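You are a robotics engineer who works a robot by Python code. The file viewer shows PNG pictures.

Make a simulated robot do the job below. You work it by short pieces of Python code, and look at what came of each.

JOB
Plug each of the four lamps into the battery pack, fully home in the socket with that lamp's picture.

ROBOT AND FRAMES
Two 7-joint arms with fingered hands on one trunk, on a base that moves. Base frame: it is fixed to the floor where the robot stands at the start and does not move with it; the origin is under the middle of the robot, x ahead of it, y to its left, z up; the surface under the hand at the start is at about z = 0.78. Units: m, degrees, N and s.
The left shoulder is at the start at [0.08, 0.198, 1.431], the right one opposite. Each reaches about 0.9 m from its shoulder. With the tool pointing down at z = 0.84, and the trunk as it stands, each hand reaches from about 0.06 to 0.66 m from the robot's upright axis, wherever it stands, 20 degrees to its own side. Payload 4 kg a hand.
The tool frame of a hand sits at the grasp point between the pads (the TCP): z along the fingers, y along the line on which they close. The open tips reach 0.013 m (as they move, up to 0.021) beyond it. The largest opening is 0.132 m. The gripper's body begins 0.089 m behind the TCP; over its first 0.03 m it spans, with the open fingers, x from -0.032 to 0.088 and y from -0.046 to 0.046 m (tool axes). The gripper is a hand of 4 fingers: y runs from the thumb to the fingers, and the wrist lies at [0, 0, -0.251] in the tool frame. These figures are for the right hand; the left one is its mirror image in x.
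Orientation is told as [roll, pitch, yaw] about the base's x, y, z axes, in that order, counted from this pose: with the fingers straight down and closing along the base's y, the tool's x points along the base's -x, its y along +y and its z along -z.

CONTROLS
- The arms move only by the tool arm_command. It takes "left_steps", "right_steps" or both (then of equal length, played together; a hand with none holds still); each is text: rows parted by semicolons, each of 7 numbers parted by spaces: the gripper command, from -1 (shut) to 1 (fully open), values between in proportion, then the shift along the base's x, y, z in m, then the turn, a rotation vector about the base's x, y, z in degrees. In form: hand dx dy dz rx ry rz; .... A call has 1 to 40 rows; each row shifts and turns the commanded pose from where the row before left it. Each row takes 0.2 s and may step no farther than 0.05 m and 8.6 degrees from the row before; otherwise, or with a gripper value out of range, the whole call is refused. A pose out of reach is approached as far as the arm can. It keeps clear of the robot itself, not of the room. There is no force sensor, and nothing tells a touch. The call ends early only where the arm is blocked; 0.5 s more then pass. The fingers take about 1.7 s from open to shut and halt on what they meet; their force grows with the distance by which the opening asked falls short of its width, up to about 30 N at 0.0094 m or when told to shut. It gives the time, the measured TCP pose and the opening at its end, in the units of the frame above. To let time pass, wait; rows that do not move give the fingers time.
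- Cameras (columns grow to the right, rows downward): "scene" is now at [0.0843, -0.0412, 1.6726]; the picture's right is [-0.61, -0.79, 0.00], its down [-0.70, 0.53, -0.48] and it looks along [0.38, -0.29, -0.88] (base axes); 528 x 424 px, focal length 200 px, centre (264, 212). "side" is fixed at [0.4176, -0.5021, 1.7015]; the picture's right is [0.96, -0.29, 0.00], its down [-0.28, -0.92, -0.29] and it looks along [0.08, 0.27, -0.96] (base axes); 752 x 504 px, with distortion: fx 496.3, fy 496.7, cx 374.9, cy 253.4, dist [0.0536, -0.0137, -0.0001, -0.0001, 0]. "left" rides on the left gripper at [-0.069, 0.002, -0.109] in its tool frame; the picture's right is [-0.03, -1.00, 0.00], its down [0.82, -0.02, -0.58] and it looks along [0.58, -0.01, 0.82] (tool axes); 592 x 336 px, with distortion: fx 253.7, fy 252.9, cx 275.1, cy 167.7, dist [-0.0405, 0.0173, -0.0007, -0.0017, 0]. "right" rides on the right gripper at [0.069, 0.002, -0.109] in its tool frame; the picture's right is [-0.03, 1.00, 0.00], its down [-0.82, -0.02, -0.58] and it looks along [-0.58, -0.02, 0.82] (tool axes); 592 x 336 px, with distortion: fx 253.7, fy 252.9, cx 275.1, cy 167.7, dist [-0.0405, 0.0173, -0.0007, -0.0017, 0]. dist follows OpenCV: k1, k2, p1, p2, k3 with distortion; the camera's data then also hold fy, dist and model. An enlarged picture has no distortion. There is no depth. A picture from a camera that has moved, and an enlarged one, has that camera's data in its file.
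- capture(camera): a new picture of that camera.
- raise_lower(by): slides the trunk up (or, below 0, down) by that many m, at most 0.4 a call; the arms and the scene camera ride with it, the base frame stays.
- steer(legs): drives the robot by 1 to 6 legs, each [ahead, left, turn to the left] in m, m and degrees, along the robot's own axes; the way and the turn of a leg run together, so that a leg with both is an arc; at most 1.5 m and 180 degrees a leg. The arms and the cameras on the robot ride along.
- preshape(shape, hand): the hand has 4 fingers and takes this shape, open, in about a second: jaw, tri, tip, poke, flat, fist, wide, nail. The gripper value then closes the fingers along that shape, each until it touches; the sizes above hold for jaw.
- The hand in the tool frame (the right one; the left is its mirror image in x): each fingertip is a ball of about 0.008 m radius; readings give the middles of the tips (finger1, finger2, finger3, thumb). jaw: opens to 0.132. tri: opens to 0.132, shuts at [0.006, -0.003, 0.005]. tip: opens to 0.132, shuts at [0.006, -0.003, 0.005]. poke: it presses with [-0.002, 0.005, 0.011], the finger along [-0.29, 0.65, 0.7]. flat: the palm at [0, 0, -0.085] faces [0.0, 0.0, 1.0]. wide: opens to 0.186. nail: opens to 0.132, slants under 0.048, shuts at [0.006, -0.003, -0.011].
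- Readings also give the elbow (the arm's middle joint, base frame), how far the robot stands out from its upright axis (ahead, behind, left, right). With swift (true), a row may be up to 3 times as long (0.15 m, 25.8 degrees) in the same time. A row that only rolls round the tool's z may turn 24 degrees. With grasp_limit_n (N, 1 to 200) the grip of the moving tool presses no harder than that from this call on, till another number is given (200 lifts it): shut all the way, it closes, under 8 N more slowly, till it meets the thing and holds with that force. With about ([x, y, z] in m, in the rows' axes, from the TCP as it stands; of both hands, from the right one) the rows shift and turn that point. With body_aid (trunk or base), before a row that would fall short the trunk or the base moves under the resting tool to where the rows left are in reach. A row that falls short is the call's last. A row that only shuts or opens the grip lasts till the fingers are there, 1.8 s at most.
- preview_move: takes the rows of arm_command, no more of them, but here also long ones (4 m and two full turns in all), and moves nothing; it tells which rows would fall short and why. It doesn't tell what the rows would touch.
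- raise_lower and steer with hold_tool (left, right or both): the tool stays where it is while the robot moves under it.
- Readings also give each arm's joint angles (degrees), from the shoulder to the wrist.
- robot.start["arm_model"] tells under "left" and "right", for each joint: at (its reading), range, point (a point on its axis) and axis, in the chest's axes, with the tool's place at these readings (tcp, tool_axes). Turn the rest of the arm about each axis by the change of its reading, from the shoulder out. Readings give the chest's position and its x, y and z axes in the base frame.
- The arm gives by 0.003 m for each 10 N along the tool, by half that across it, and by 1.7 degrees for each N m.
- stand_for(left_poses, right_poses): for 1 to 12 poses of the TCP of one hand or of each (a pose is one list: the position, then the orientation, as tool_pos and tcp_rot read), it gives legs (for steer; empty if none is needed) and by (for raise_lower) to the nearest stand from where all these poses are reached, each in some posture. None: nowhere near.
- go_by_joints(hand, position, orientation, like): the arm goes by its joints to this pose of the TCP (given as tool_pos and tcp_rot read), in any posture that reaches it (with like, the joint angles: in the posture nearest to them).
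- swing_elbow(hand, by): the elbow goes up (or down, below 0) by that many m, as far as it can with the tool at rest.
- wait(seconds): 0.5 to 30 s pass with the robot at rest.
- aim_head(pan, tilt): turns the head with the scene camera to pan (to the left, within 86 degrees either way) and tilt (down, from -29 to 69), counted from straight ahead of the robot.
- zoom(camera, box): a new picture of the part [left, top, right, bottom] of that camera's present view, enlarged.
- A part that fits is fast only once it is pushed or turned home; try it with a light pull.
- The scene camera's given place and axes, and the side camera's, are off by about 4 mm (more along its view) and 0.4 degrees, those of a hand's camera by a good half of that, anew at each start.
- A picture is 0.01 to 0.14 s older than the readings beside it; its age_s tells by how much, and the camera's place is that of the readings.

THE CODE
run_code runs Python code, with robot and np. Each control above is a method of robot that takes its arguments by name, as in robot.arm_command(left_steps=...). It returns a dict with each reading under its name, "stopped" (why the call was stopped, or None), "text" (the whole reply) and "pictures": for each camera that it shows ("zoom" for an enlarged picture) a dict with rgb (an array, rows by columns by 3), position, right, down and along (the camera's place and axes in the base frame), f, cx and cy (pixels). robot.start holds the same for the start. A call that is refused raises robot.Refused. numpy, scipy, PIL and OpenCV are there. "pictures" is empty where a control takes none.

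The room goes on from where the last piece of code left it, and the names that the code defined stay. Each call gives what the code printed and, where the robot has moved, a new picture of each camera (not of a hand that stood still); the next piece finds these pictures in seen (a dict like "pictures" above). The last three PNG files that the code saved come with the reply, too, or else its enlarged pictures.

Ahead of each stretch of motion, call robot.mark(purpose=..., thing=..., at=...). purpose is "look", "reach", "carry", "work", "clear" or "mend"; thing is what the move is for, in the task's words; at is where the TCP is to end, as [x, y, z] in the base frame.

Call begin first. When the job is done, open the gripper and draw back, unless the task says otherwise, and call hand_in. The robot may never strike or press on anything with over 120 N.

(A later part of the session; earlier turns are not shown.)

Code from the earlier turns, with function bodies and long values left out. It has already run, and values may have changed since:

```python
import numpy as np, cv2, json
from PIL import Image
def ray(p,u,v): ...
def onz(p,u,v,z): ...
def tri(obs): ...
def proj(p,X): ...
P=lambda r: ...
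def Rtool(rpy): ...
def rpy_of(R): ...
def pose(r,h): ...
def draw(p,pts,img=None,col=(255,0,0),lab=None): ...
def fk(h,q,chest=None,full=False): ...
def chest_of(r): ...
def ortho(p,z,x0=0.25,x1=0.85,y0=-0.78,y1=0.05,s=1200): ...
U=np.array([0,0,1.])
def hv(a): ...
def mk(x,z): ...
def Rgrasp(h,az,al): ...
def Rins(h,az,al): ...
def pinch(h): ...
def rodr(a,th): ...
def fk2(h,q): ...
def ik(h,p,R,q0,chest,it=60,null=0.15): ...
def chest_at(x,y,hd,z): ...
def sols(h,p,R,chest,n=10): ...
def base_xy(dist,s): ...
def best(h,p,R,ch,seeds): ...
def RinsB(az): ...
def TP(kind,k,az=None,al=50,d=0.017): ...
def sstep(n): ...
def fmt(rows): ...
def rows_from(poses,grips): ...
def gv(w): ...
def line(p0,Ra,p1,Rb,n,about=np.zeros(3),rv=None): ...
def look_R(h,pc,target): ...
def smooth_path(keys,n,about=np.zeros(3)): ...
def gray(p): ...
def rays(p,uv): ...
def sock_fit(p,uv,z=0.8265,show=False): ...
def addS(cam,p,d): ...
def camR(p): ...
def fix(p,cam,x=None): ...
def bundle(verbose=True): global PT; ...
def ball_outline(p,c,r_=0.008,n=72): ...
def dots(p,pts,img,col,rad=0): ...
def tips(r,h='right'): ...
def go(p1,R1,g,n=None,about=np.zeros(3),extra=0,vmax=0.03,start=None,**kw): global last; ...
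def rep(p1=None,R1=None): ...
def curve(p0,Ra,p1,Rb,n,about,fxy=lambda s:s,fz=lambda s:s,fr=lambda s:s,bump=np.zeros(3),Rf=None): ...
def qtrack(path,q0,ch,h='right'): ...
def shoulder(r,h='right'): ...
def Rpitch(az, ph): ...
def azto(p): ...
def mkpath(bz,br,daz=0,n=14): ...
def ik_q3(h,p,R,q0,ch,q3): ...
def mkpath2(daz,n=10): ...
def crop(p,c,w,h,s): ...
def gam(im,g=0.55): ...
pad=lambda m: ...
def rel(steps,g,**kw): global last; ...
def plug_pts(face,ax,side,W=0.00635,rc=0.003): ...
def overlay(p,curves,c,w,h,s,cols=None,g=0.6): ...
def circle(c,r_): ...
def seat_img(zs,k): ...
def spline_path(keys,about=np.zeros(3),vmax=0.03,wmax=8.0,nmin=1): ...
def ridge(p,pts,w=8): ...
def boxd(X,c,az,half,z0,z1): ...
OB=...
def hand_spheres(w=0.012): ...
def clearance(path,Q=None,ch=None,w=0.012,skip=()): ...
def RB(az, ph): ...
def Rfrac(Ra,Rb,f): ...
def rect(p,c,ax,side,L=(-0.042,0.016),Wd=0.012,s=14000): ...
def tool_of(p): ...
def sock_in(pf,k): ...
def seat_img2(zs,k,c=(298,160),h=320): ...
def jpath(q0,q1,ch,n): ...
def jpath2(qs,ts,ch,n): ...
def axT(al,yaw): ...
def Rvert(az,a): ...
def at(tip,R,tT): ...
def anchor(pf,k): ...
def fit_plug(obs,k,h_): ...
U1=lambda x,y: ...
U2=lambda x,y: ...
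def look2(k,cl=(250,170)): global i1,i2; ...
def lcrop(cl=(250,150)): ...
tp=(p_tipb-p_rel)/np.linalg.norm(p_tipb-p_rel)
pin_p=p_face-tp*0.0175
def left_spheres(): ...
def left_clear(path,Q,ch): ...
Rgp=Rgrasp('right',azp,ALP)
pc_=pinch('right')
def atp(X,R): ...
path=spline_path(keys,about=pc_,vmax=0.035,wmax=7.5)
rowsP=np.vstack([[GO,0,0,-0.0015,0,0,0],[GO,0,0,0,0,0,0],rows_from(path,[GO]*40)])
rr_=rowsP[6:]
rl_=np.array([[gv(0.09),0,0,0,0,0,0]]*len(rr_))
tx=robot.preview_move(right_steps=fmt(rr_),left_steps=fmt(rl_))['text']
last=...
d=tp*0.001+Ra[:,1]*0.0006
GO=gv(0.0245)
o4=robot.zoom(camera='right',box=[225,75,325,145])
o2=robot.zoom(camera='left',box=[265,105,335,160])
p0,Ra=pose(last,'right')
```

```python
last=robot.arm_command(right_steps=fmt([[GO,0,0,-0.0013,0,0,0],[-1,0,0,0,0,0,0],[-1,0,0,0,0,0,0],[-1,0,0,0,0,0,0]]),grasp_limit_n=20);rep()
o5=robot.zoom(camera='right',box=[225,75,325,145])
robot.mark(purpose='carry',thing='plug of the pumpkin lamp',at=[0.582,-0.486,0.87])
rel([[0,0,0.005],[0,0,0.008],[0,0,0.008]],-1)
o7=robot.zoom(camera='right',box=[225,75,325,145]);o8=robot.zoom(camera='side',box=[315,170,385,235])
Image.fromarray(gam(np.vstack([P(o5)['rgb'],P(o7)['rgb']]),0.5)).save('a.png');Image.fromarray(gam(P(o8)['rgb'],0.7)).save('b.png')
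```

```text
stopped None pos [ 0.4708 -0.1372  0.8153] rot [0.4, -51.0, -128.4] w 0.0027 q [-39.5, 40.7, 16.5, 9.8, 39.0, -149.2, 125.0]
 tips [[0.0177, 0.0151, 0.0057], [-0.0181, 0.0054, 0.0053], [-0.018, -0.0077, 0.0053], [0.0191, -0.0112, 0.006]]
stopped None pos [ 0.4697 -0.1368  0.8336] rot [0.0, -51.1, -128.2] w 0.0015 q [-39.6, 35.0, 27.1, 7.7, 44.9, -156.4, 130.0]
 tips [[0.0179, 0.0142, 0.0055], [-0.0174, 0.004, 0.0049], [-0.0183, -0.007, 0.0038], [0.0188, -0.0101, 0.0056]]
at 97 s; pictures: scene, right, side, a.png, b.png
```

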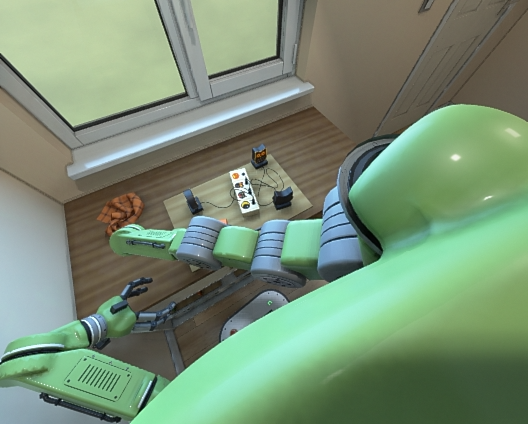

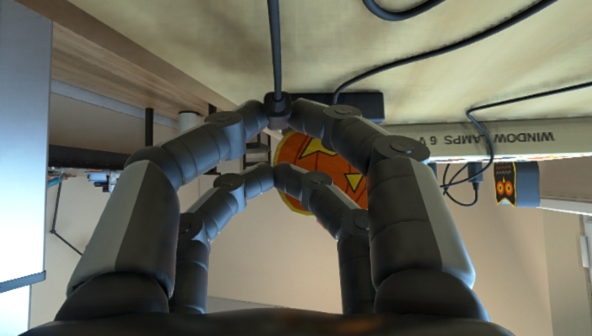

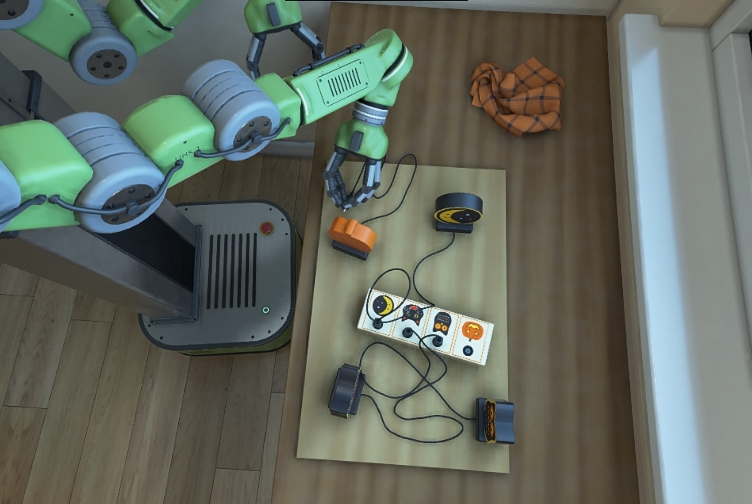

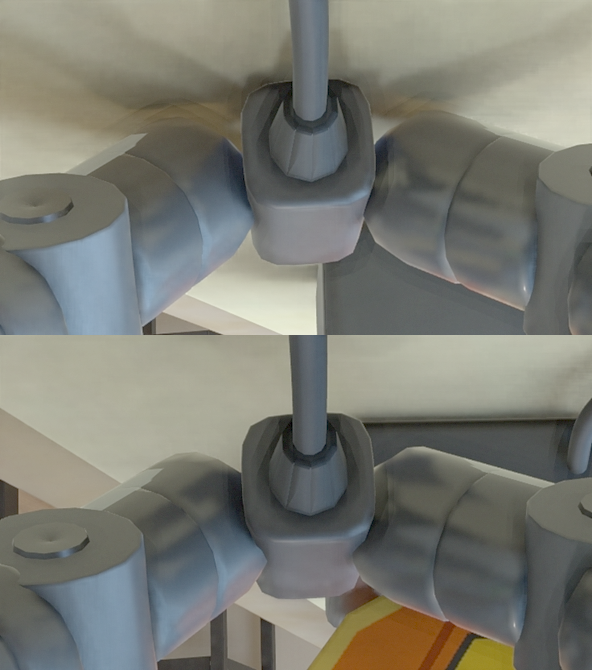

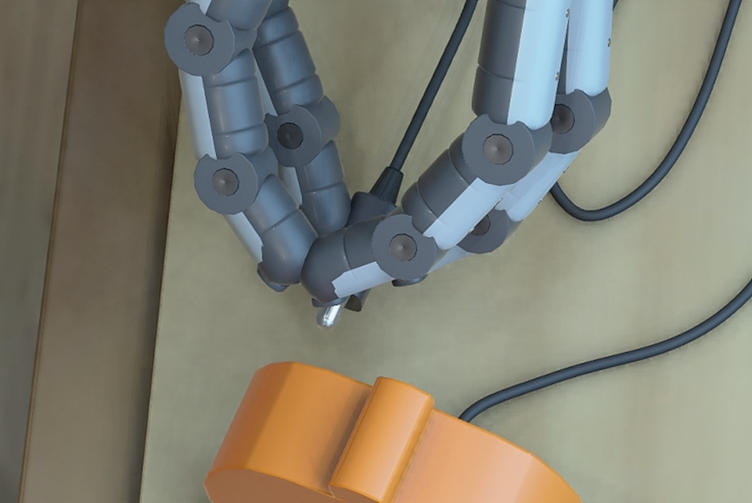

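```python
axP=axT(51.2,0.2);faceP=np.array([0.0105,0.0022,0.0205]);tipP=faceP+axP*0.0094;sp=PT['s_pump']
ch=chest_of(last)
for az in (50,54,57,60):
    Ri=Rvert(az,axP);pe=at(sp+[0,0,-0.0115],Ri,tipP);qi=ik('right',*pe,[30,20,40,25,75,-115,25],ch)[0]
    print(az,np.round(qi),{k:v[0] for k,v in clearance([pe],np.array([qi]),ch,w=0.004).items() if v[0]<45},{k:v[0] for k,v in clearance([pe],np.array([qi]),ch,w=0.021).items() if v[0]<45})
Ri=Rvert(56,axP);hI=hv(56);p0,Ra=pose(last,'right');t0=p0+Ra@tipP
keys=[(p0,Ra),at(t0-tp*0.012+[0,0,0.04],Rfrac(Ra,Ri,0.17),tipP),at([0.52,-0.15,0.915],Rfrac(Ra,Ri,0.42),tipP),at([0.565,-0.29,0.94],Rfrac(Ra,Ri,0.68),tipP),at(sp+hI*0.012+[0,0,0.075],Rfrac(Ra,Ri,0.97),tipP),at(sp+[0,0,0.022],Ri,tipP)]
path=spline_path(keys,about=tipP,vmax=0.025,wmax=7);Q=qtrack(path,last['right_joint angles'],ch);print(len(path));print(np.round(Q[::2]))
print(clearance(path,Q,ch,w=0.006),left_clear(path,Q,ch))
rowsO=rows_from(path,[-1]*40);print(robot.preview_move(right_steps=fmt(rowsO))['text'][:200])
```

```text
50 [  32.   30.   23.   33.   74. -110.   27.] {'pack': 5, 'owlL': 1, 'table': 24, 'owlB': 29, 'owlP': 6} {'pack': 4, 'owlL': -6, 'table': 24, 'catP': 37, 'owlB': 25, 'owlP': 0}
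54 [  32.   36.   16.   32.   74. -111.   24.] {'pack': 6, 'owlL': -1, 'table': 24, 'owlB': 28, 'owlP': 9} {'pack': 5, 'owlL': -5, 'table': 24, 'catP': 40, 'owlB': 25, 'owlP': 2}
57 [  32.   41.   10.   31.   74. -112.   21.] {'pack': 6, 'owlL': -2, 'table': 24, 'owlB': 28, 'owlP': 11} {'pack': 6, 'owlL': -9, 'table': 24, 'catP': 43, 'owlB': 26, 'owlP': 4}
60 [  32.   47.    3.   29.   74. -112.   18.] {'pack': 6, 'owlL': -5, 'table': 24, 'owlB': 28, 'owlP': 12} {'pack': 5, 'owlL': -12, 'table': 24, 'owlB': 27, 'owlP': 6}
24
[[ -39.   35.   27.    6.   43. -154.  128.    0.]
 [ -38.   15.   60.    5.   48. -156.  126.    0.]
 [ -34.    2.   81.    9.   48. -151.  117.    0.]
 [ -28.   -4.   88.   16.   49. -146.  107.    0.]
 [ -20.   -9.   88.   28.   54. -144.   98.    0.]
 [ -11.  -11.   87.   34.   57. -142.   89.    0.]
 [  -1.  -10.   85.   36.   61. -139.   79.    0.]
 [   8.   -5.   81.   33.   65. -134.   68.    0.]
 [  15.    2.   75.   28.   68. -130.   58.    0.]
 [  22.   12.   65.   24.   72. -127.   49.    0.]
 [  29.   25.   48.   22.   77. -123.   38.    0.]
 [  32.   31.   33.   23.   77. -117.   28.    0.]]
{'pack': (21, 23, 0), 'catL': (113, 23, 3), 'pumpL': (20, 0, 8), 'moonL': (81, 10, 24), 'owlL': (-2, 23, 11), 'table': (19, 0, 16), 'catP': (58, 23, 19), 'catB': (129, 23, 3), 'owlB': (55, 23, 9), 'pumpB': (33, 0, 8), 'moonP': (105, 23, 19), 'owlP': (14, 23, 17)} (41, 0)
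every row is in reach
right fingertips at the last pose, as now bent (base frame): [[0.603, -0.478, 0.878], [0.579, -0.496, 0.856], [0.57, -0.49, 0.857], [0.584, -0.464, 0.88]]
at 97 s; pictures: scene, side
```

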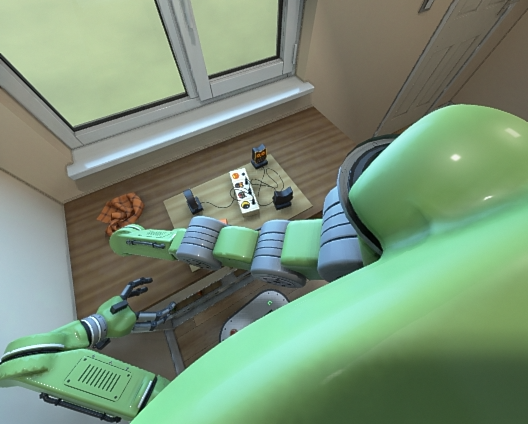

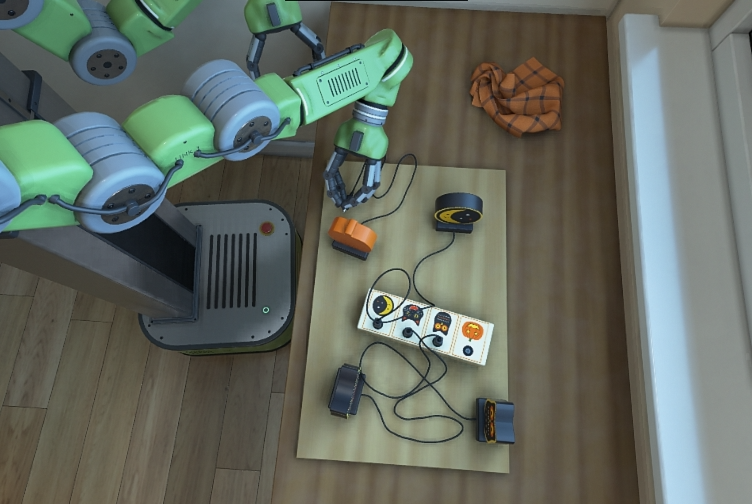

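```python
ow=robot.zoom(camera='side',box=[465,388,525,452]);ow2=robot.zoom(camera='scene',box=[243,138,277,172]);ow3=robot.zoom(camera='right',box=[480,160,560,225])
Image.fromarray(gam(P(ow)['rgb'],0.6)).save('a.png');Image.fromarray(gam(P(ow2)['rgb'],0.6)).save('b.png');Image.fromarray(gam(P(ow3)['rgb'],0.6)).save('c.png')
```

```text
at 97 s; pictures: a.png, b.png, c.png
```

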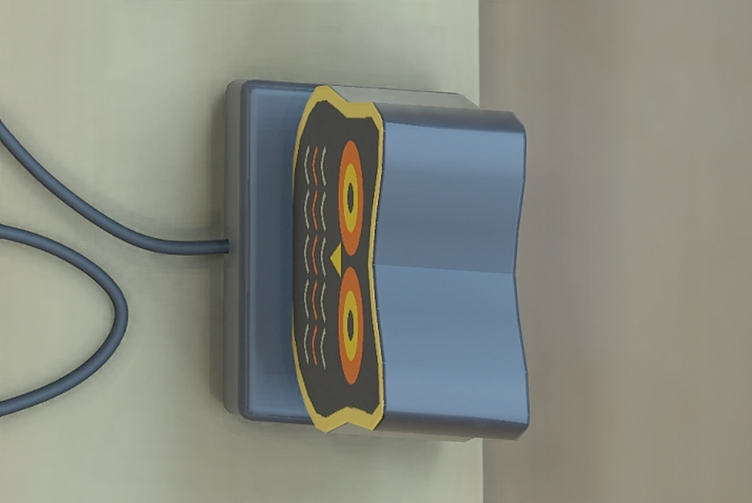

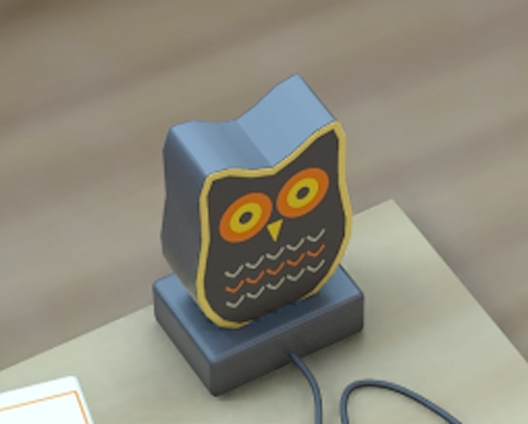

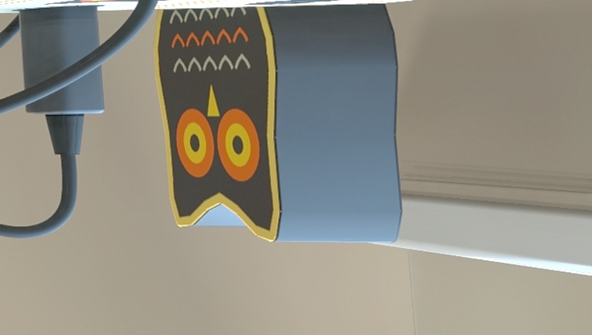

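```python
A_,B_,C_=fix(P(ow),'side'),fix(P(ow2),'scene'),fix(P(ow3),'right')
pts_={'Near ear front':[(384,120),(210,174),(274,240)],'N ear back':[(524,128),(172,126),(397,240)],'S ear front':[(384,415),(340,123),(180,227)],'notch':[(375,265),(274,171),(219,205)],'N cheek':[(329,85),None,(277,72)],'N eye':[(350,198),(245,218),(238,145)]}
W_={}
for k,v in pts_.items():
    X,e=tri([(p,*q) for p,q in zip((A_,B_,C_),v) if q is not None]);W_[k]=X;print(k,X,np.round(np.array(e)*1000,1))
fdir=W_['Near ear front']-W_['S ear front'];fdir[2]=0;fdir/=np.linalg.norm(fdir);cO=W_['notch']+np.cross(fdir,U)*0.015;azO=np.degrees(np.arctan2(fdir[1],fdir[0]))
print(cO,azO,(W_['N cheek']-cO)@fdir,(W_['Near ear front']-cO)@fdir)
OB['owlL']=(tuple(cO[:2]),azO,(abs((W_['N cheek']-cO)@fdir),0.015),0.78,W_['Near ear front'][2]+0.001)
def finger_pts(yt):
    f=(yt-0.005)/(0.0185-0.005)
    K=np.array([[yt,0.004],[0.022+0.013*f,-0.02+0.004*f],[0.043+0.006*f,-0.049],[0.034,-0.10]])
    out=[]
    for a,b in zip(K[:-1],K[1:]):
        for s in np.linspace(0,1,5): out.append(a+(b-a)*s)
    return np.array(out)
def hand2(yp,yf):
    S_=[]
    for x,yt in ((0.018,yp),(-0.018,yf)):
        for sy in (-1,1):
            F=finger_pts(yt)
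            for i,(y,z) in enumerate(F): S_.append([x,sy*y,z,0.0085 if i<3 else 0.0103])
            S_.append([x,sy*(yt+0.0035),0.0105,0.004])
    S_+=[[0.018*sx,0.031*sy,-0.104,0.015] for sx in(-1,1) for sy in(-1,1)]+[[-0.042,0,-0.110,0.011],[-0.042,0,-0.132,0.011],[0,0,-0.155,0.036]]
    return np.array(S_)
def cl2(p,R,yp,yf):
    HS=hand2(yp,yf);X=p+HS[:,:3]@R.T
    return {k:round(float((boxd(X,*OB[k])-HS[:,3]).min()*1000),1) for k in ('pack','owlL','owlP')}
OB['pack']=(tuple((PT['s_cat']+PT['s_owl'])[:2]/2+hv(56.9)[:2]*(0.0375-0.0177)),-33.1,(0.115,0.0375),0.78,0.8288)
OB['owlP']=((0.5498,-0.438),-33,(0.0065,0.0065),0.82,0.856)
for az in (38,41,44,47,50):
    Ri=Rvert(az,axP);o=[]
    for dz in (0.02,0.0,-0.0115):
        pe=at(sp+[0,0,dz],Ri,tipP);o.append(cl2(*pe,0.0118,0.0055))
    print(az,o,'open',cl2(*pe,0.0175,0.0175))
```

```text
Near ear front [ 0.5959 -0.5583  0.8936] [1.1 2.2 2.1]
N ear back [ 0.622  -0.5678  0.8933] [1.3 2.4 1.9]
S ear front [ 0.5767 -0.6087  0.8934] [0.6 1.  0.9]
notch [ 0.5861 -0.5829  0.8842] [0.6 1.  1.6]
N cheek [ 0.598  -0.5508  0.8428] [0.7 0.7]
N eye [ 0.5906 -0.5716  0.8654] [0.4 1.9 1.6]
[ 0.6001 -0.5883  0.8842] 69.1436610117486 0.034258042974989945 0.02649275650818416
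38 [{'pack': 16.2, 'owlL': 21.1, 'owlP': 23.3}, {'pack': 1.6, 'owlL': 15.9, 'owlP': 11.0}, {'pack': 1.6, 'owlL': 15.8, 'owlP': 3.6}] open {'pack': -2.3, 'owlL': 13.6, 'owlP': -1.4}
41 [{'pack': 16.5, 'owlL': 17.1, 'owlP': 25.5}, {'pack': 2.6, 'owlL': 15.4, 'owlP': 11.4}, {'pack': 2.6, 'owlL': 14.6, 'owlP': 4.2}] open {'pack': -0.7, 'owlL': 12.4, 'owlP': -1.1}
44 [{'pack': 16.8, 'owlL': 13.0, 'owlP': 27.3}, {'pack': 3.6, 'owlL': 13.0, 'owlP': 12.0}, {'pack': 3.6, 'owlL': 13.0, 'owlP': 5.1}] open {'pack': 0.9, 'owlL': 8.2, 'owlP': -0.5}
47 [{'pack': 17.2, 'owlL': 9.0, 'owlP': 27.7}, {'pack': 4.4, 'owlL': 9.0, 'owlP': 12.8}, {'pack': 4.4, 'owlL': 9.0, 'owlP': 6.2}] open {'pack': 2.4, 'owlL': 4.1, 'owlP': 0.6}
50 [{'pack': 17.5, 'owlL': 5.1, 'owlP': 28.2}, {'pack': 5.2, 'owlL': 5.1, 'owlP': 13.6}, {'pack': 5.2, 'owlL': 5.1, 'owlP': 7.5}] open {'pack': 3.8, 'owlL': -0.0, 'owlP': 2.0}
at 97 s; pictures: none, as the robot has not moved
```

```python
Ri=Rvert(47,axP);hI=hv(47)
keys=[(p0,Ra),at(t0-tp*0.012+[0,0,0.04],Rfrac(Ra,Ri,0.17),tipP),at([0.52,-0.15,0.915],Rfrac(Ra,Ri,0.42),tipP),at([0.562,-0.29,0.94],Rfrac(Ra,Ri,0.68),tipP),at(sp+hv(75)*0.014+[0,0,0.075],Rfrac(Ra,Ri,0.98),tipP),at(sp+[0,0,0.022],Ri,tipP)]
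path=spline_path(keys,about=tipP,vmax=0.025,wmax=7);Q=qtrack(path,last['right_joint angles'],ch);print(len(path))
print(clearance(path,Q,ch,w=0.006,skip=('owlL','owlP')),left_clear(path,Q,ch));print([cl2(*x,0.0118,0.0055) for x in path[-5:]])
rowsO=rows_from(path,[-1]*40);tx=robot.preview_move(right_steps=fmt(rowsO))['text'];print(tx[:200])
if 'every row' in tx:
    robot.mark(purpose='carry',thing='plug of the pumpkin lamp',at=path[-1][0].tolist())
    last=robot.arm_command(right_steps=fmt(rowsO[:-3]));rep(*path[-4])
    i2=robot.zoom(camera='left',box=[240,90,400,260]);i3=robot.zoom(camera='scene',box=[175,135,295,245])
```

```text
24
{'pack': (20, 23, 0), 'catL': (107, 23, 3), 'pumpL': (20, 0, 8), 'moonL': (82, 10, 24), 'table': (19, 0, 16), 'catP': (52, 23, 19), 'catB': (124, 23, 3), 'owlB': (55, 23, 9), 'pumpB': (33, 0, 8), 'moonP': (99, 23, 3)} (41, 0)
[{'pack': 88.3, 'owlL': 81.1, 'owlP': 62.2}, {'pack': 75.6, 'owlL': 55.6, 'owlP': 54.1}, {'pack': 54.6, 'owlL': 32.2, 'owlP': 41.8}, {'pack': 31.3, 'owlL': 13.8, 'owlP': 33.4}, {'pack': 19.0, 'owlL': 9.1, 'owlP': 29.4}]
every row is in reach
right fingertips at the last pose, as now bent (base frame): [[0.602, -0.479, 0.878], [0.575, -0.493, 0.856], [0.567, -0.486, 0.857], [0.584, -0.463, 0.88]]
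stopped None pos [ 0.584  -0.4651  0.9278] rot [0.0, 35.5, -132.8] w 0.0015 q [29.4, 14.5, 52.3, 33.4, 78.1, -122.1, 47.5]
 tips [[0.0179, 0.0142, 0.0055], [-0.0174, 0.004, 0.0049], [-0.0183, -0.007, 0.0038], [0.0189, -0.0091, 0.0063]]
 err mm [ 0.617  -1.9658  0.4054] deg [-0.0565 -0.0304  0.064 ]
at 102 s; pictures: scene, right, side, 303_zoom.png, 304_zoom.png
```

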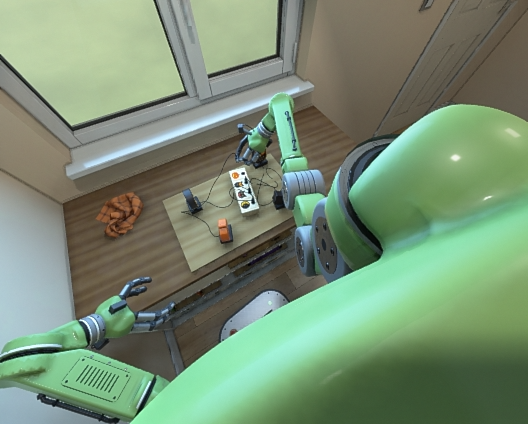

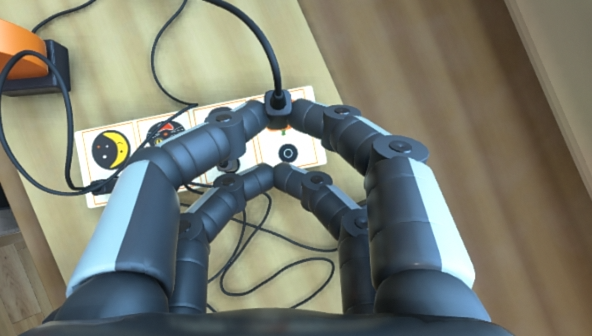

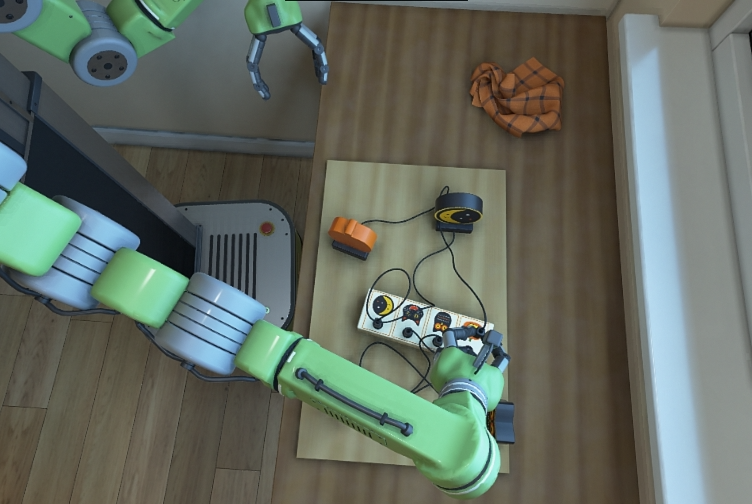

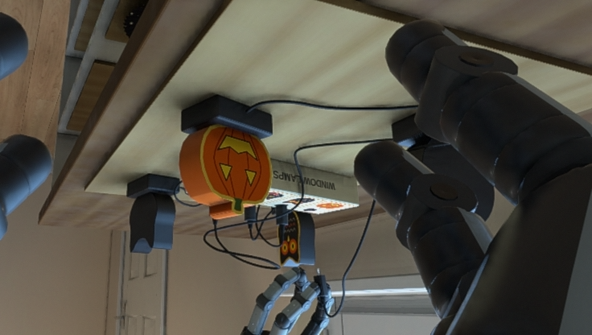

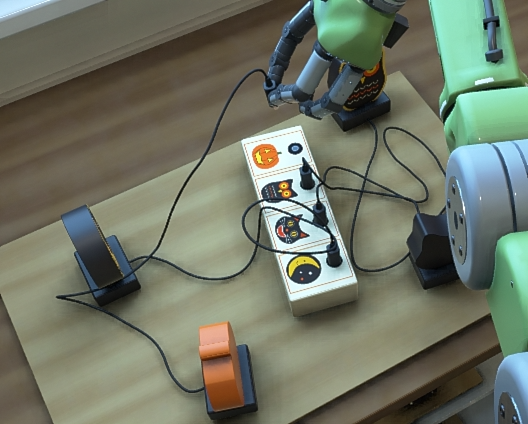

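```python
rr_=rowsO[-3:].copy();rr_[0,2]+=0.0015
last=robot.arm_command(right_steps=fmt(rr_));rep(*path[-1])
i1=robot.zoom(camera='right',box=[230,75,330,155]);i2=robot.zoom(camera='left',box=[290,175,370,225]);i3=robot.zoom(camera='right',box=[380,150,592,336])
pl_=fix(P(i2),'left');cL=proj(pl_,sp)[0];print(cL)
a,o1_=crop(P(i1),(290,170),200,250,4);b,o2_=crop(P(i2),(cL[0],cL[1]+80),110,200,5);print(o1_,o2_)
Image.fromarray(np.hstack([gam(a,0.5),gam(b,0.6)])).save('a.png');Image.fromarray(gam(P(i3)['rgb'],0.6)).save('b.png')
```

```text
stopped None pos [ 0.5784 -0.4797  0.8715] rot [-0.6, 38.9, -133.4] w 0.0019 q [32.3, 20.2, 40.8, 28.3, 75.5, -112.3, 34.0]
 tips [[0.0179, 0.0142, 0.0055], [-0.018, 0.0036, 0.0038], [-0.0182, -0.0064, 0.004], [0.0189, -0.0091, 0.0063]]
 err mm [-0.8054  1.7359  1.8698] deg [ 0.2563  0.1259 -0.0238]
[278.4271 149.9506]
(190, 45) (223, 129)
at 103 s; pictures: scene, right, side, a.png, b.png
```

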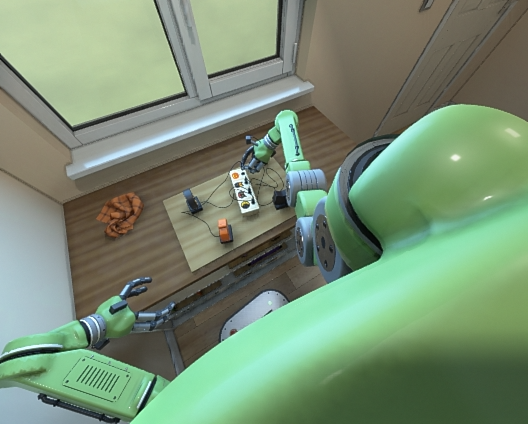

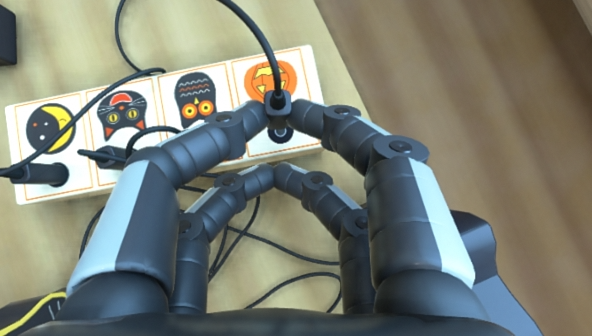

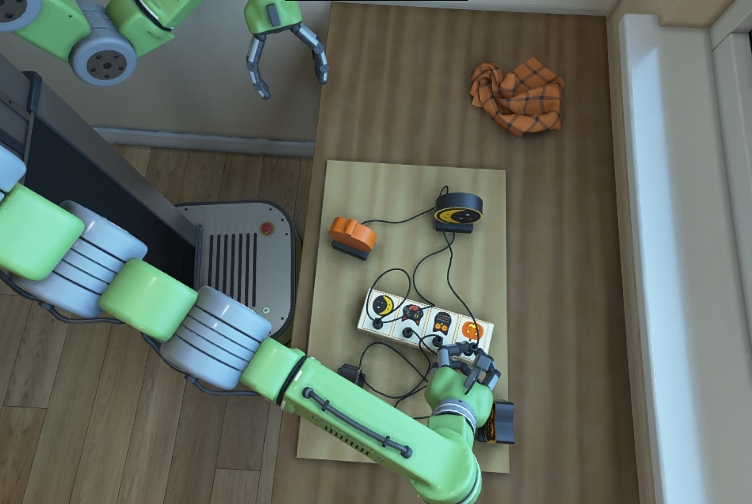

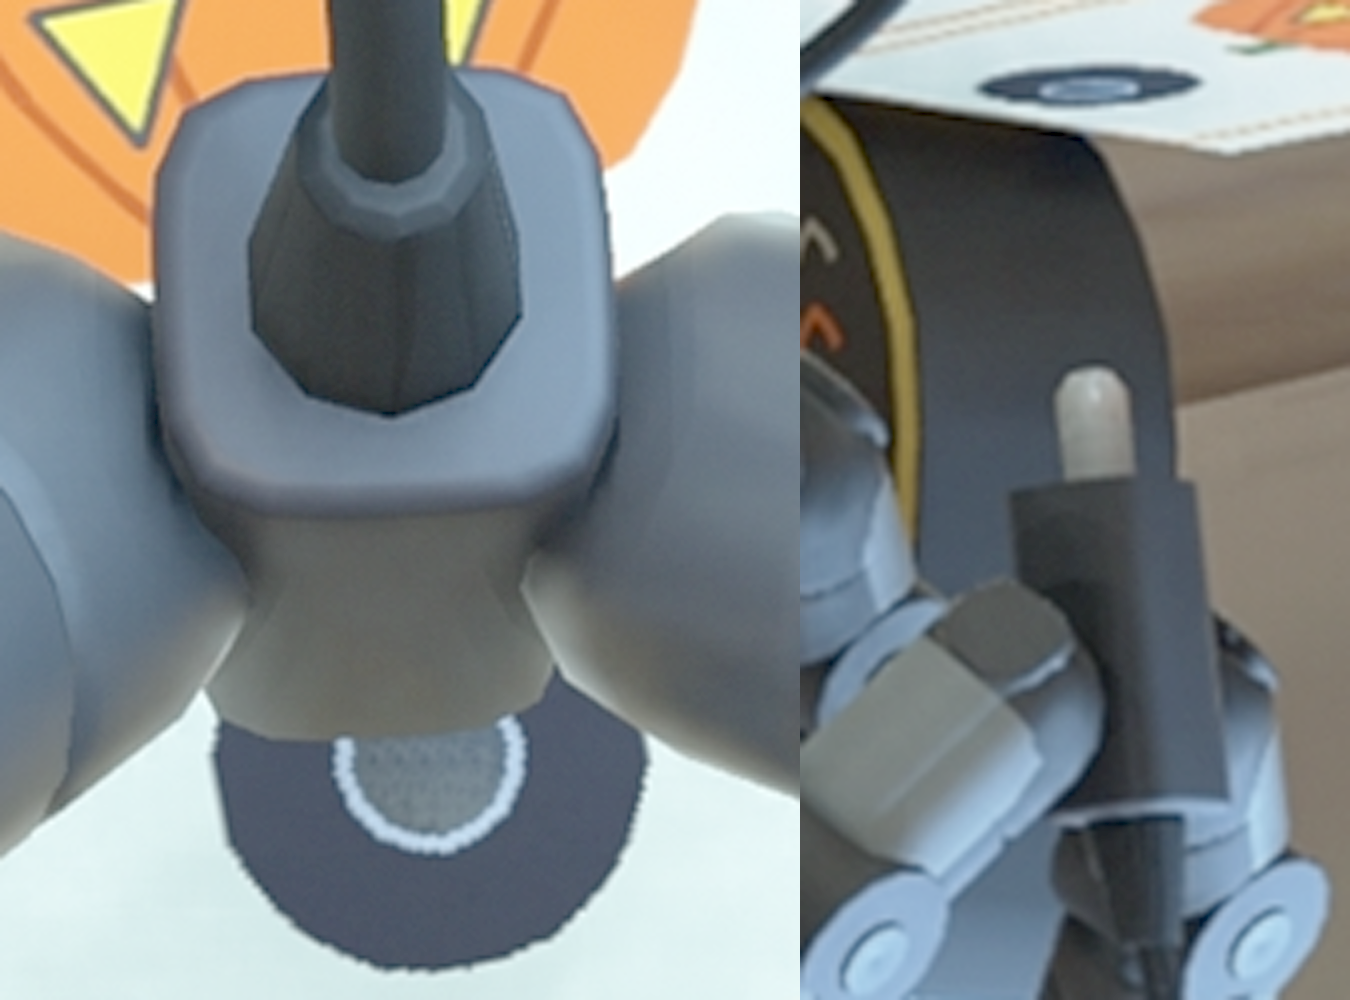

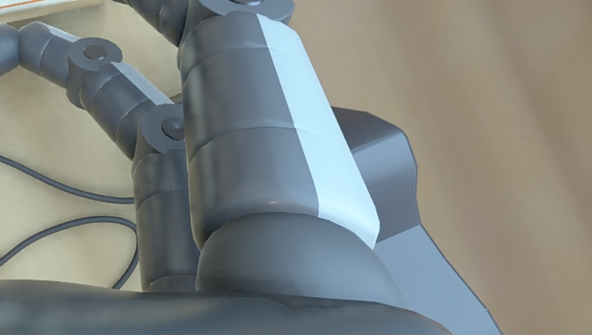

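```python
ar,al_=anchor(fix(P(i1),'right'),'pump'),anchor(fix(P(i2),'left'),'pump')
U1=lambda x,y:np.array([190+x/4,45+y/4]);U2=lambda x,y:np.array([223+(x-800)/5,129+y/5])
pts,ax=fit_plug([(ar,'edge',U1(380,739)),(ar,'rear',U1(385,283)),(ar,'relend',U1(388,153)),(al_,'ball',U2(1092,401)),(al_,'face',U2(1102,488)),(al_,'rear',U2(1134,812))],'pump',hI)
p0,Ra=pose(last,'right');print('ball in tool',Ra.T@(pts['ball']-p0))
dl=sp-pts['ball']
for tilt in (0,):
    print(cl2(p0+dl+[0,0,-0.0067-0.002],Ra,0.0118,0.0055),cl2(p0+dl+[0,0,0.006],Ra,0.0118,0.0055))
```

```text
res [-0.01 -0.03 -0.01  0.14  0.01 -0.1   0.07  0.15 -0.07 -0.15  0.01  0.01]
ball [-1.3984  1.1379 25.991 ] tilt deg (h,left) [-1.9666  1.5427]
ball in tool [0.0052 0.0023 0.0256]
{'pack': 3.6, 'owlL': 8.6, 'owlP': 6.5} {'pack': 4.2, 'owlL': 8.6, 'owlP': 15.4}
at 103 s; pictures: none, as the robot has not moved
```

```python
dz=dl[2]+0.00275+0.002
rel([[dl[0]*.5,dl[1]*.5,dz*.35],[dl[0]*.35,dl[1]*.35,dz*.35],[dl[0]*.15,dl[1]*.15,dz*.2],[0,0,dz*.1]],-1)
def look3():
    global i1,i2,o2_
    i1=robot.zoom(camera='right',box=[230,75,330,155]);i2=robot.zoom(camera='left',box=[290,175,370,225])
    a,_=crop(P(i1),(290,170),200,250,4);b,o2_=crop(P(i2),(278,190),110,200,5)
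    Image.fromarray(np.hstack([gam(a,0.5),gam(b,0.6)])).save('a.png')
look3();print(o2_)
```

```text
stopped None pos [ 0.5808 -0.4813  0.8493] rot [-0.9, 38.9, -133.5] w 0.0021 q [32.2, 22.6, 36.3, 27.3, 73.7, -108.7, 30.3]
 tips [[0.0179, 0.0142, 0.0055], [-0.018, 0.0036, 0.0038], [-0.0182, -0.0064, 0.004], [0.0189, -0.0091, 0.0063]]
(223, 90)
at 104 s; pictures: scene, right, side, a.png
```

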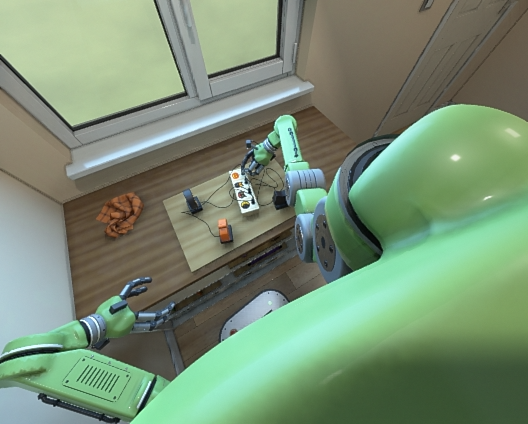

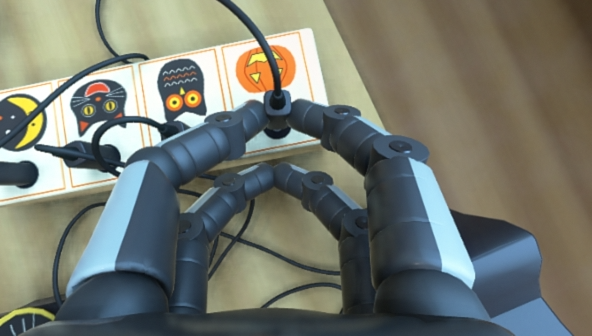

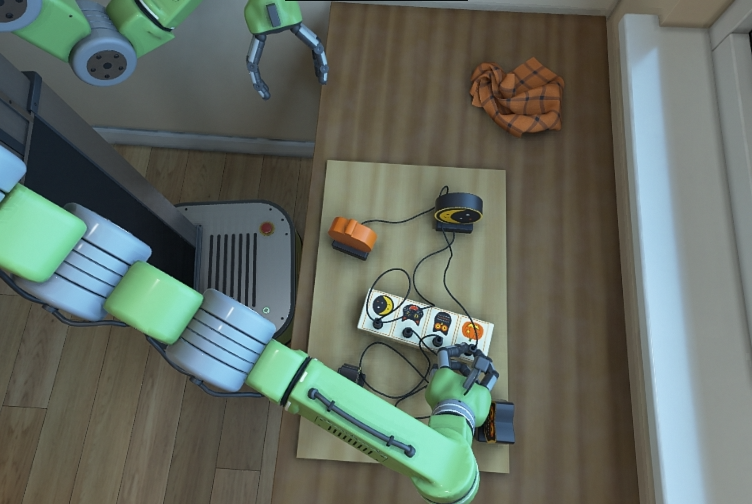

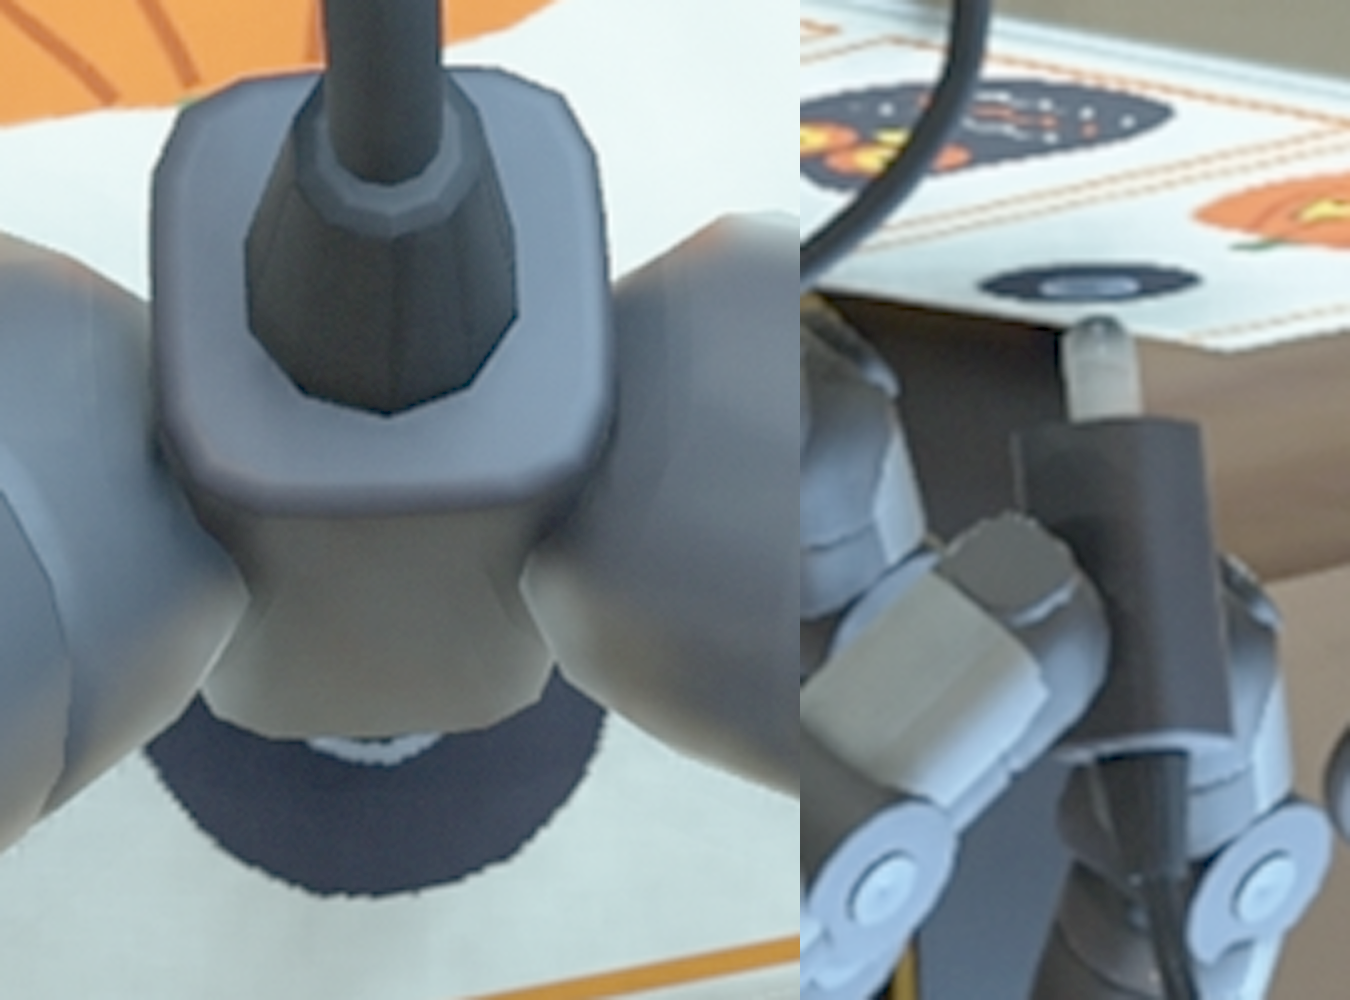

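```python
ar,al_=anchor(fix(P(i1),'right'),'pump'),anchor(fix(P(i2),'left'),'pump')
U2=lambda x,y:np.array([223+(x-800)/5,90+y/5])
pts,ax=fit_plug([(ar,'edge',U1(376,739)),(ar,'rear',U1(381,283)),(ar,'relend',U1(385,153)),(al_,'ball',U2(1098,347)),(al_,'face',U2(1107,428)),(al_,'rear',U2(1139,748))],'pump',hI)
dl=sp-pts['ball'];dl[2]=0;dl=dl*min(1,0.0012/np.linalg.norm(dl));pA=pose(last,'right')[0];lf=np.cross(U,hI)
robot.mark(purpose='work',thing='plug of the pumpkin lamp',at=(pA+dl+[0,0,-0.0135]).tolist())
rel([[dl[0],dl[1],-0.002],[0,0,-0.003],list(lf*0.0003+[0,0,-0.003]),list(lf*0.0003+[0,0,-0.003]),[0,0,-0.003],[0,0,-0.002]],-1);print((pose(last,'right')[0]-pA)*1000)
look3()
```

```text
res [ 0.01 -0.05  0.01  0.11  0.01 -0.11  0.03 -0.04 -0.04  0.03 -0.05  0.  ]
ball [0.4013 0.2698 5.2055] tilt deg (h,left) [-1.8237  1.5742]
stopped None pos [ 0.5804 -0.4819  0.8383] rot [-0.5, 39.1, -133.3] w 0.0023 q [32.5, 24.3, 33.1, 26.5, 72.9, -106.3, 27.4]
 tips [[0.0173, 0.0121, 0.0058], [-0.018, 0.0036, 0.0038], [-0.0182, -0.0064, 0.004], [0.0189, -0.0091, 0.0063]]
[ -0.4  -0.6 -11. ]
at 106 s; pictures: scene, right, side, a.png
```

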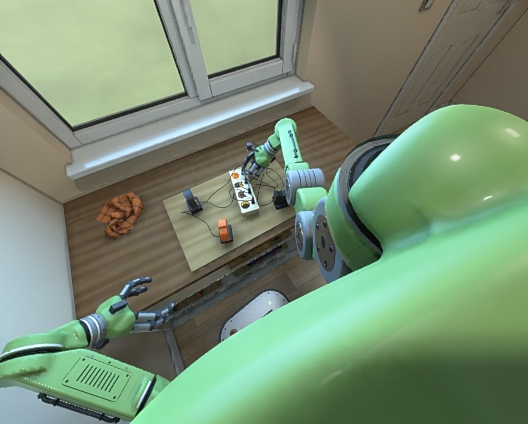

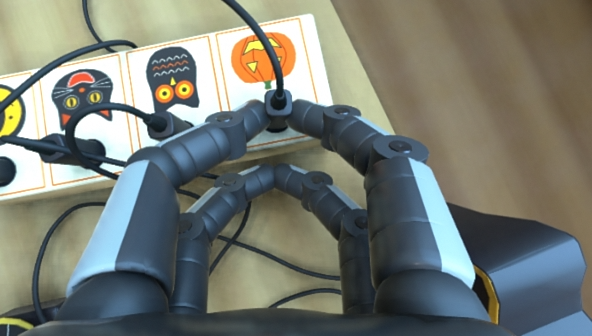

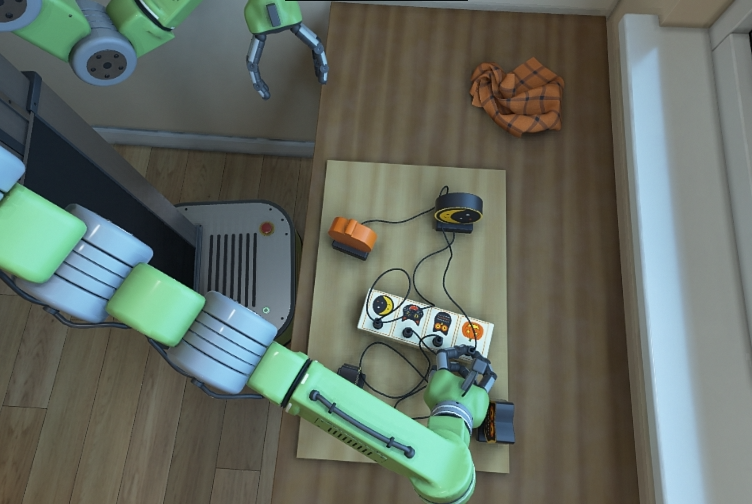

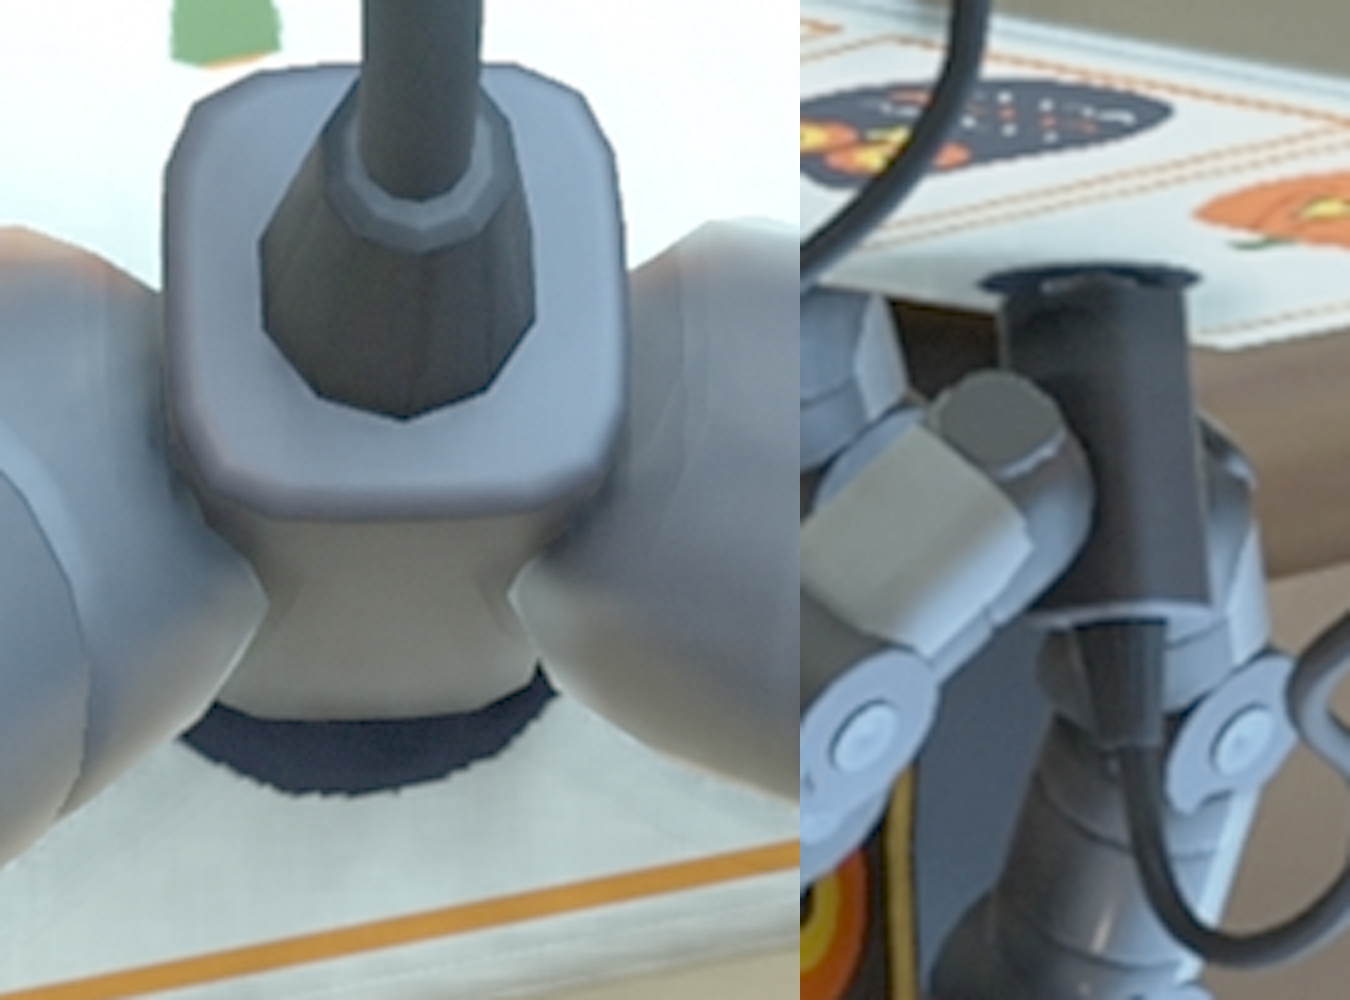

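```python
def lcrop():
    z=robot.zoom(camera='left',box=[290,175,370,225]);return gam(crop(P(z),(283,180),60,110,6)[0],0.6)
A0=lcrop()
rel([list(lf*0.0003+[0,0,-0.002])],-1);A1=lcrop()
rel([[0,0,-0.0012]],-1);A2=lcrop();print((pose(last,'right')[0]-pA)*1000)
Image.fromarray(np.hstack([A0,A1,A2])).save('a.png')
```

```text
stopped None pos [ 0.5799 -0.4833  0.8369] rot [-0.3, 39.4, -133.2] w 0.0023 q [32.5, 24.5, 32.7, 26.5, 72.7, -105.9, 27.1]
 tips [[0.0173, 0.0121, 0.0058], [-0.018, 0.0036, 0.0038], [-0.0182, -0.0064, 0.004], [0.0189, -0.0091, 0.0063]]
stopped None pos [ 0.5798 -0.4833  0.8368] rot [-0.3, 39.4, -133.2] w 0.0023 q [32.5, 24.5, 32.7, 26.5, 72.8, -105.9, 27.0]
 tips [[0.0173, 0.0121, 0.0058], [-0.018, 0.0036, 0.0038], [-0.0182, -0.0064, 0.004], [0.0189, -0.0091, 0.0063]]
[ -1.   -2.  -12.5]
at 107 s; pictures: scene, side, a.png
```

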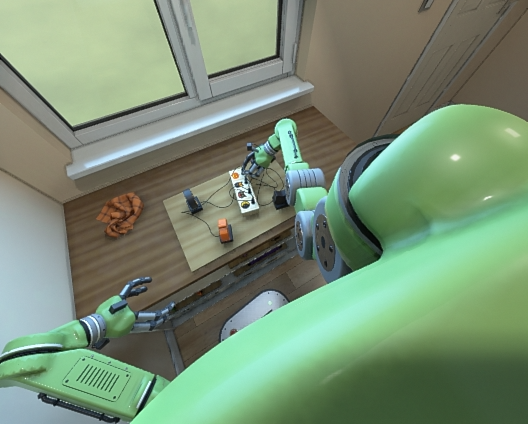

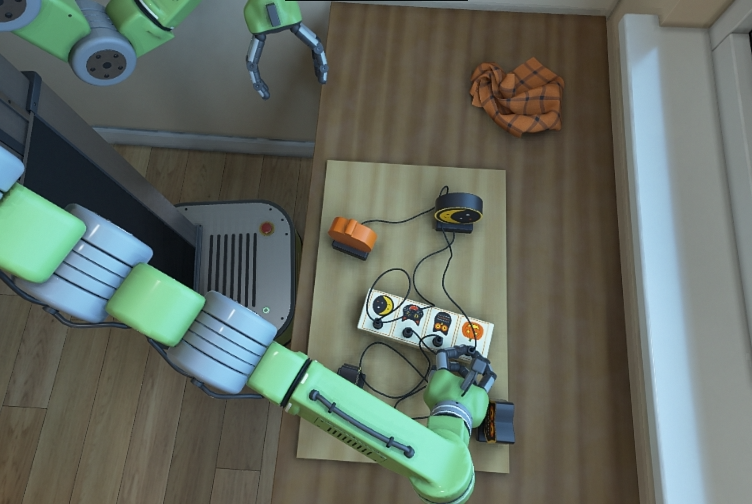

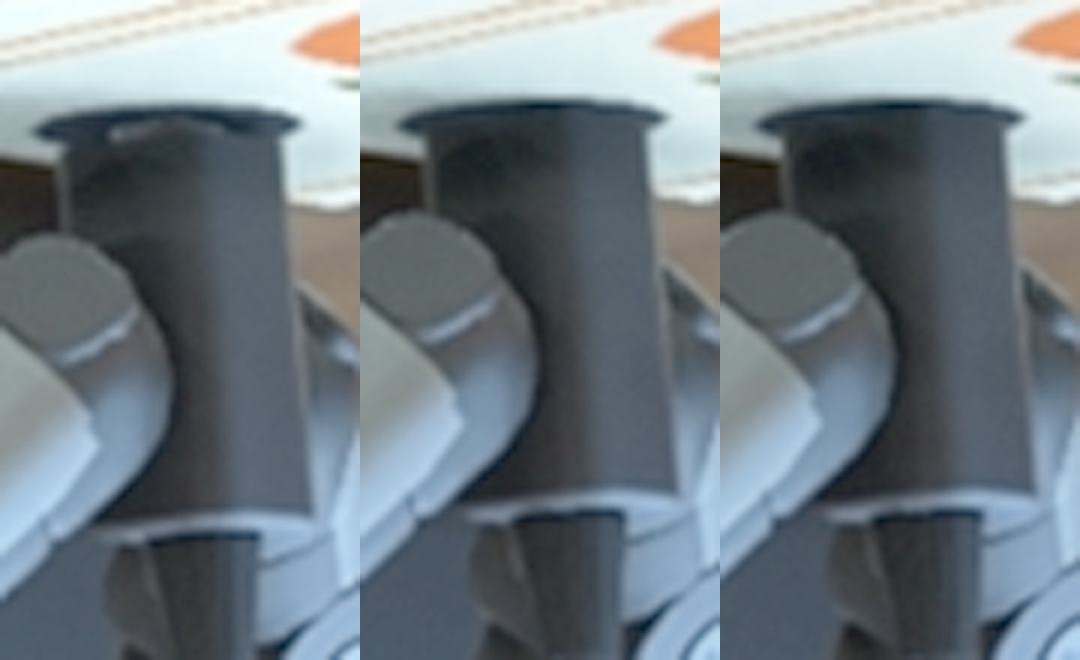

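```python
rel([[0,0,0.005],[0,0,0.0038]],-1);A3=lcrop()
Image.fromarray(np.hstack([A2,A3])).save('a.png')
p0,Ra=pose(last,'right');zt=Ra[:,2]
print([cl2(p0-zt*s+lf*l_,Ra,0.0175,0.0175) for s,l_ in ((0,0),(0.01,0),(0.02,0.001),(0.04,0.004),(0.06,0.006),(0.08,0.008))])
```

```text
stopped None pos [ 0.5791 -0.4819  0.8373] rot [-0.7, 38.8, -133.5] w 0.0019 q [32.3, 23.2, 34.4, 27.0, 72.8, -106.9, 28.4]
 tips [[0.0173, 0.0121, 0.0058], [-0.018, 0.0036, 0.0038], [-0.0182, -0.0064, 0.004], [0.0178, -0.0087, 0.0046]]
[{'pack': 2.8, 'owlL': 3.9, 'owlP': 1.6}, {'pack': 9.0, 'owlL': 6.2, 'owlP': 7.8}, {'pack': 15.6, 'owlL': 6.6, 'owlP': 14.7}, {'pack': 33.0, 'owlL': 15.3, 'owlP': 23.3}, {'pack': 52.0, 'owlL': 24.4, 'owlP': 39.0}, {'pack': 71.3, 'owlL': 35.3, 'owlP': 57.3}]
at 108 s; pictures: scene, side, a.png
```

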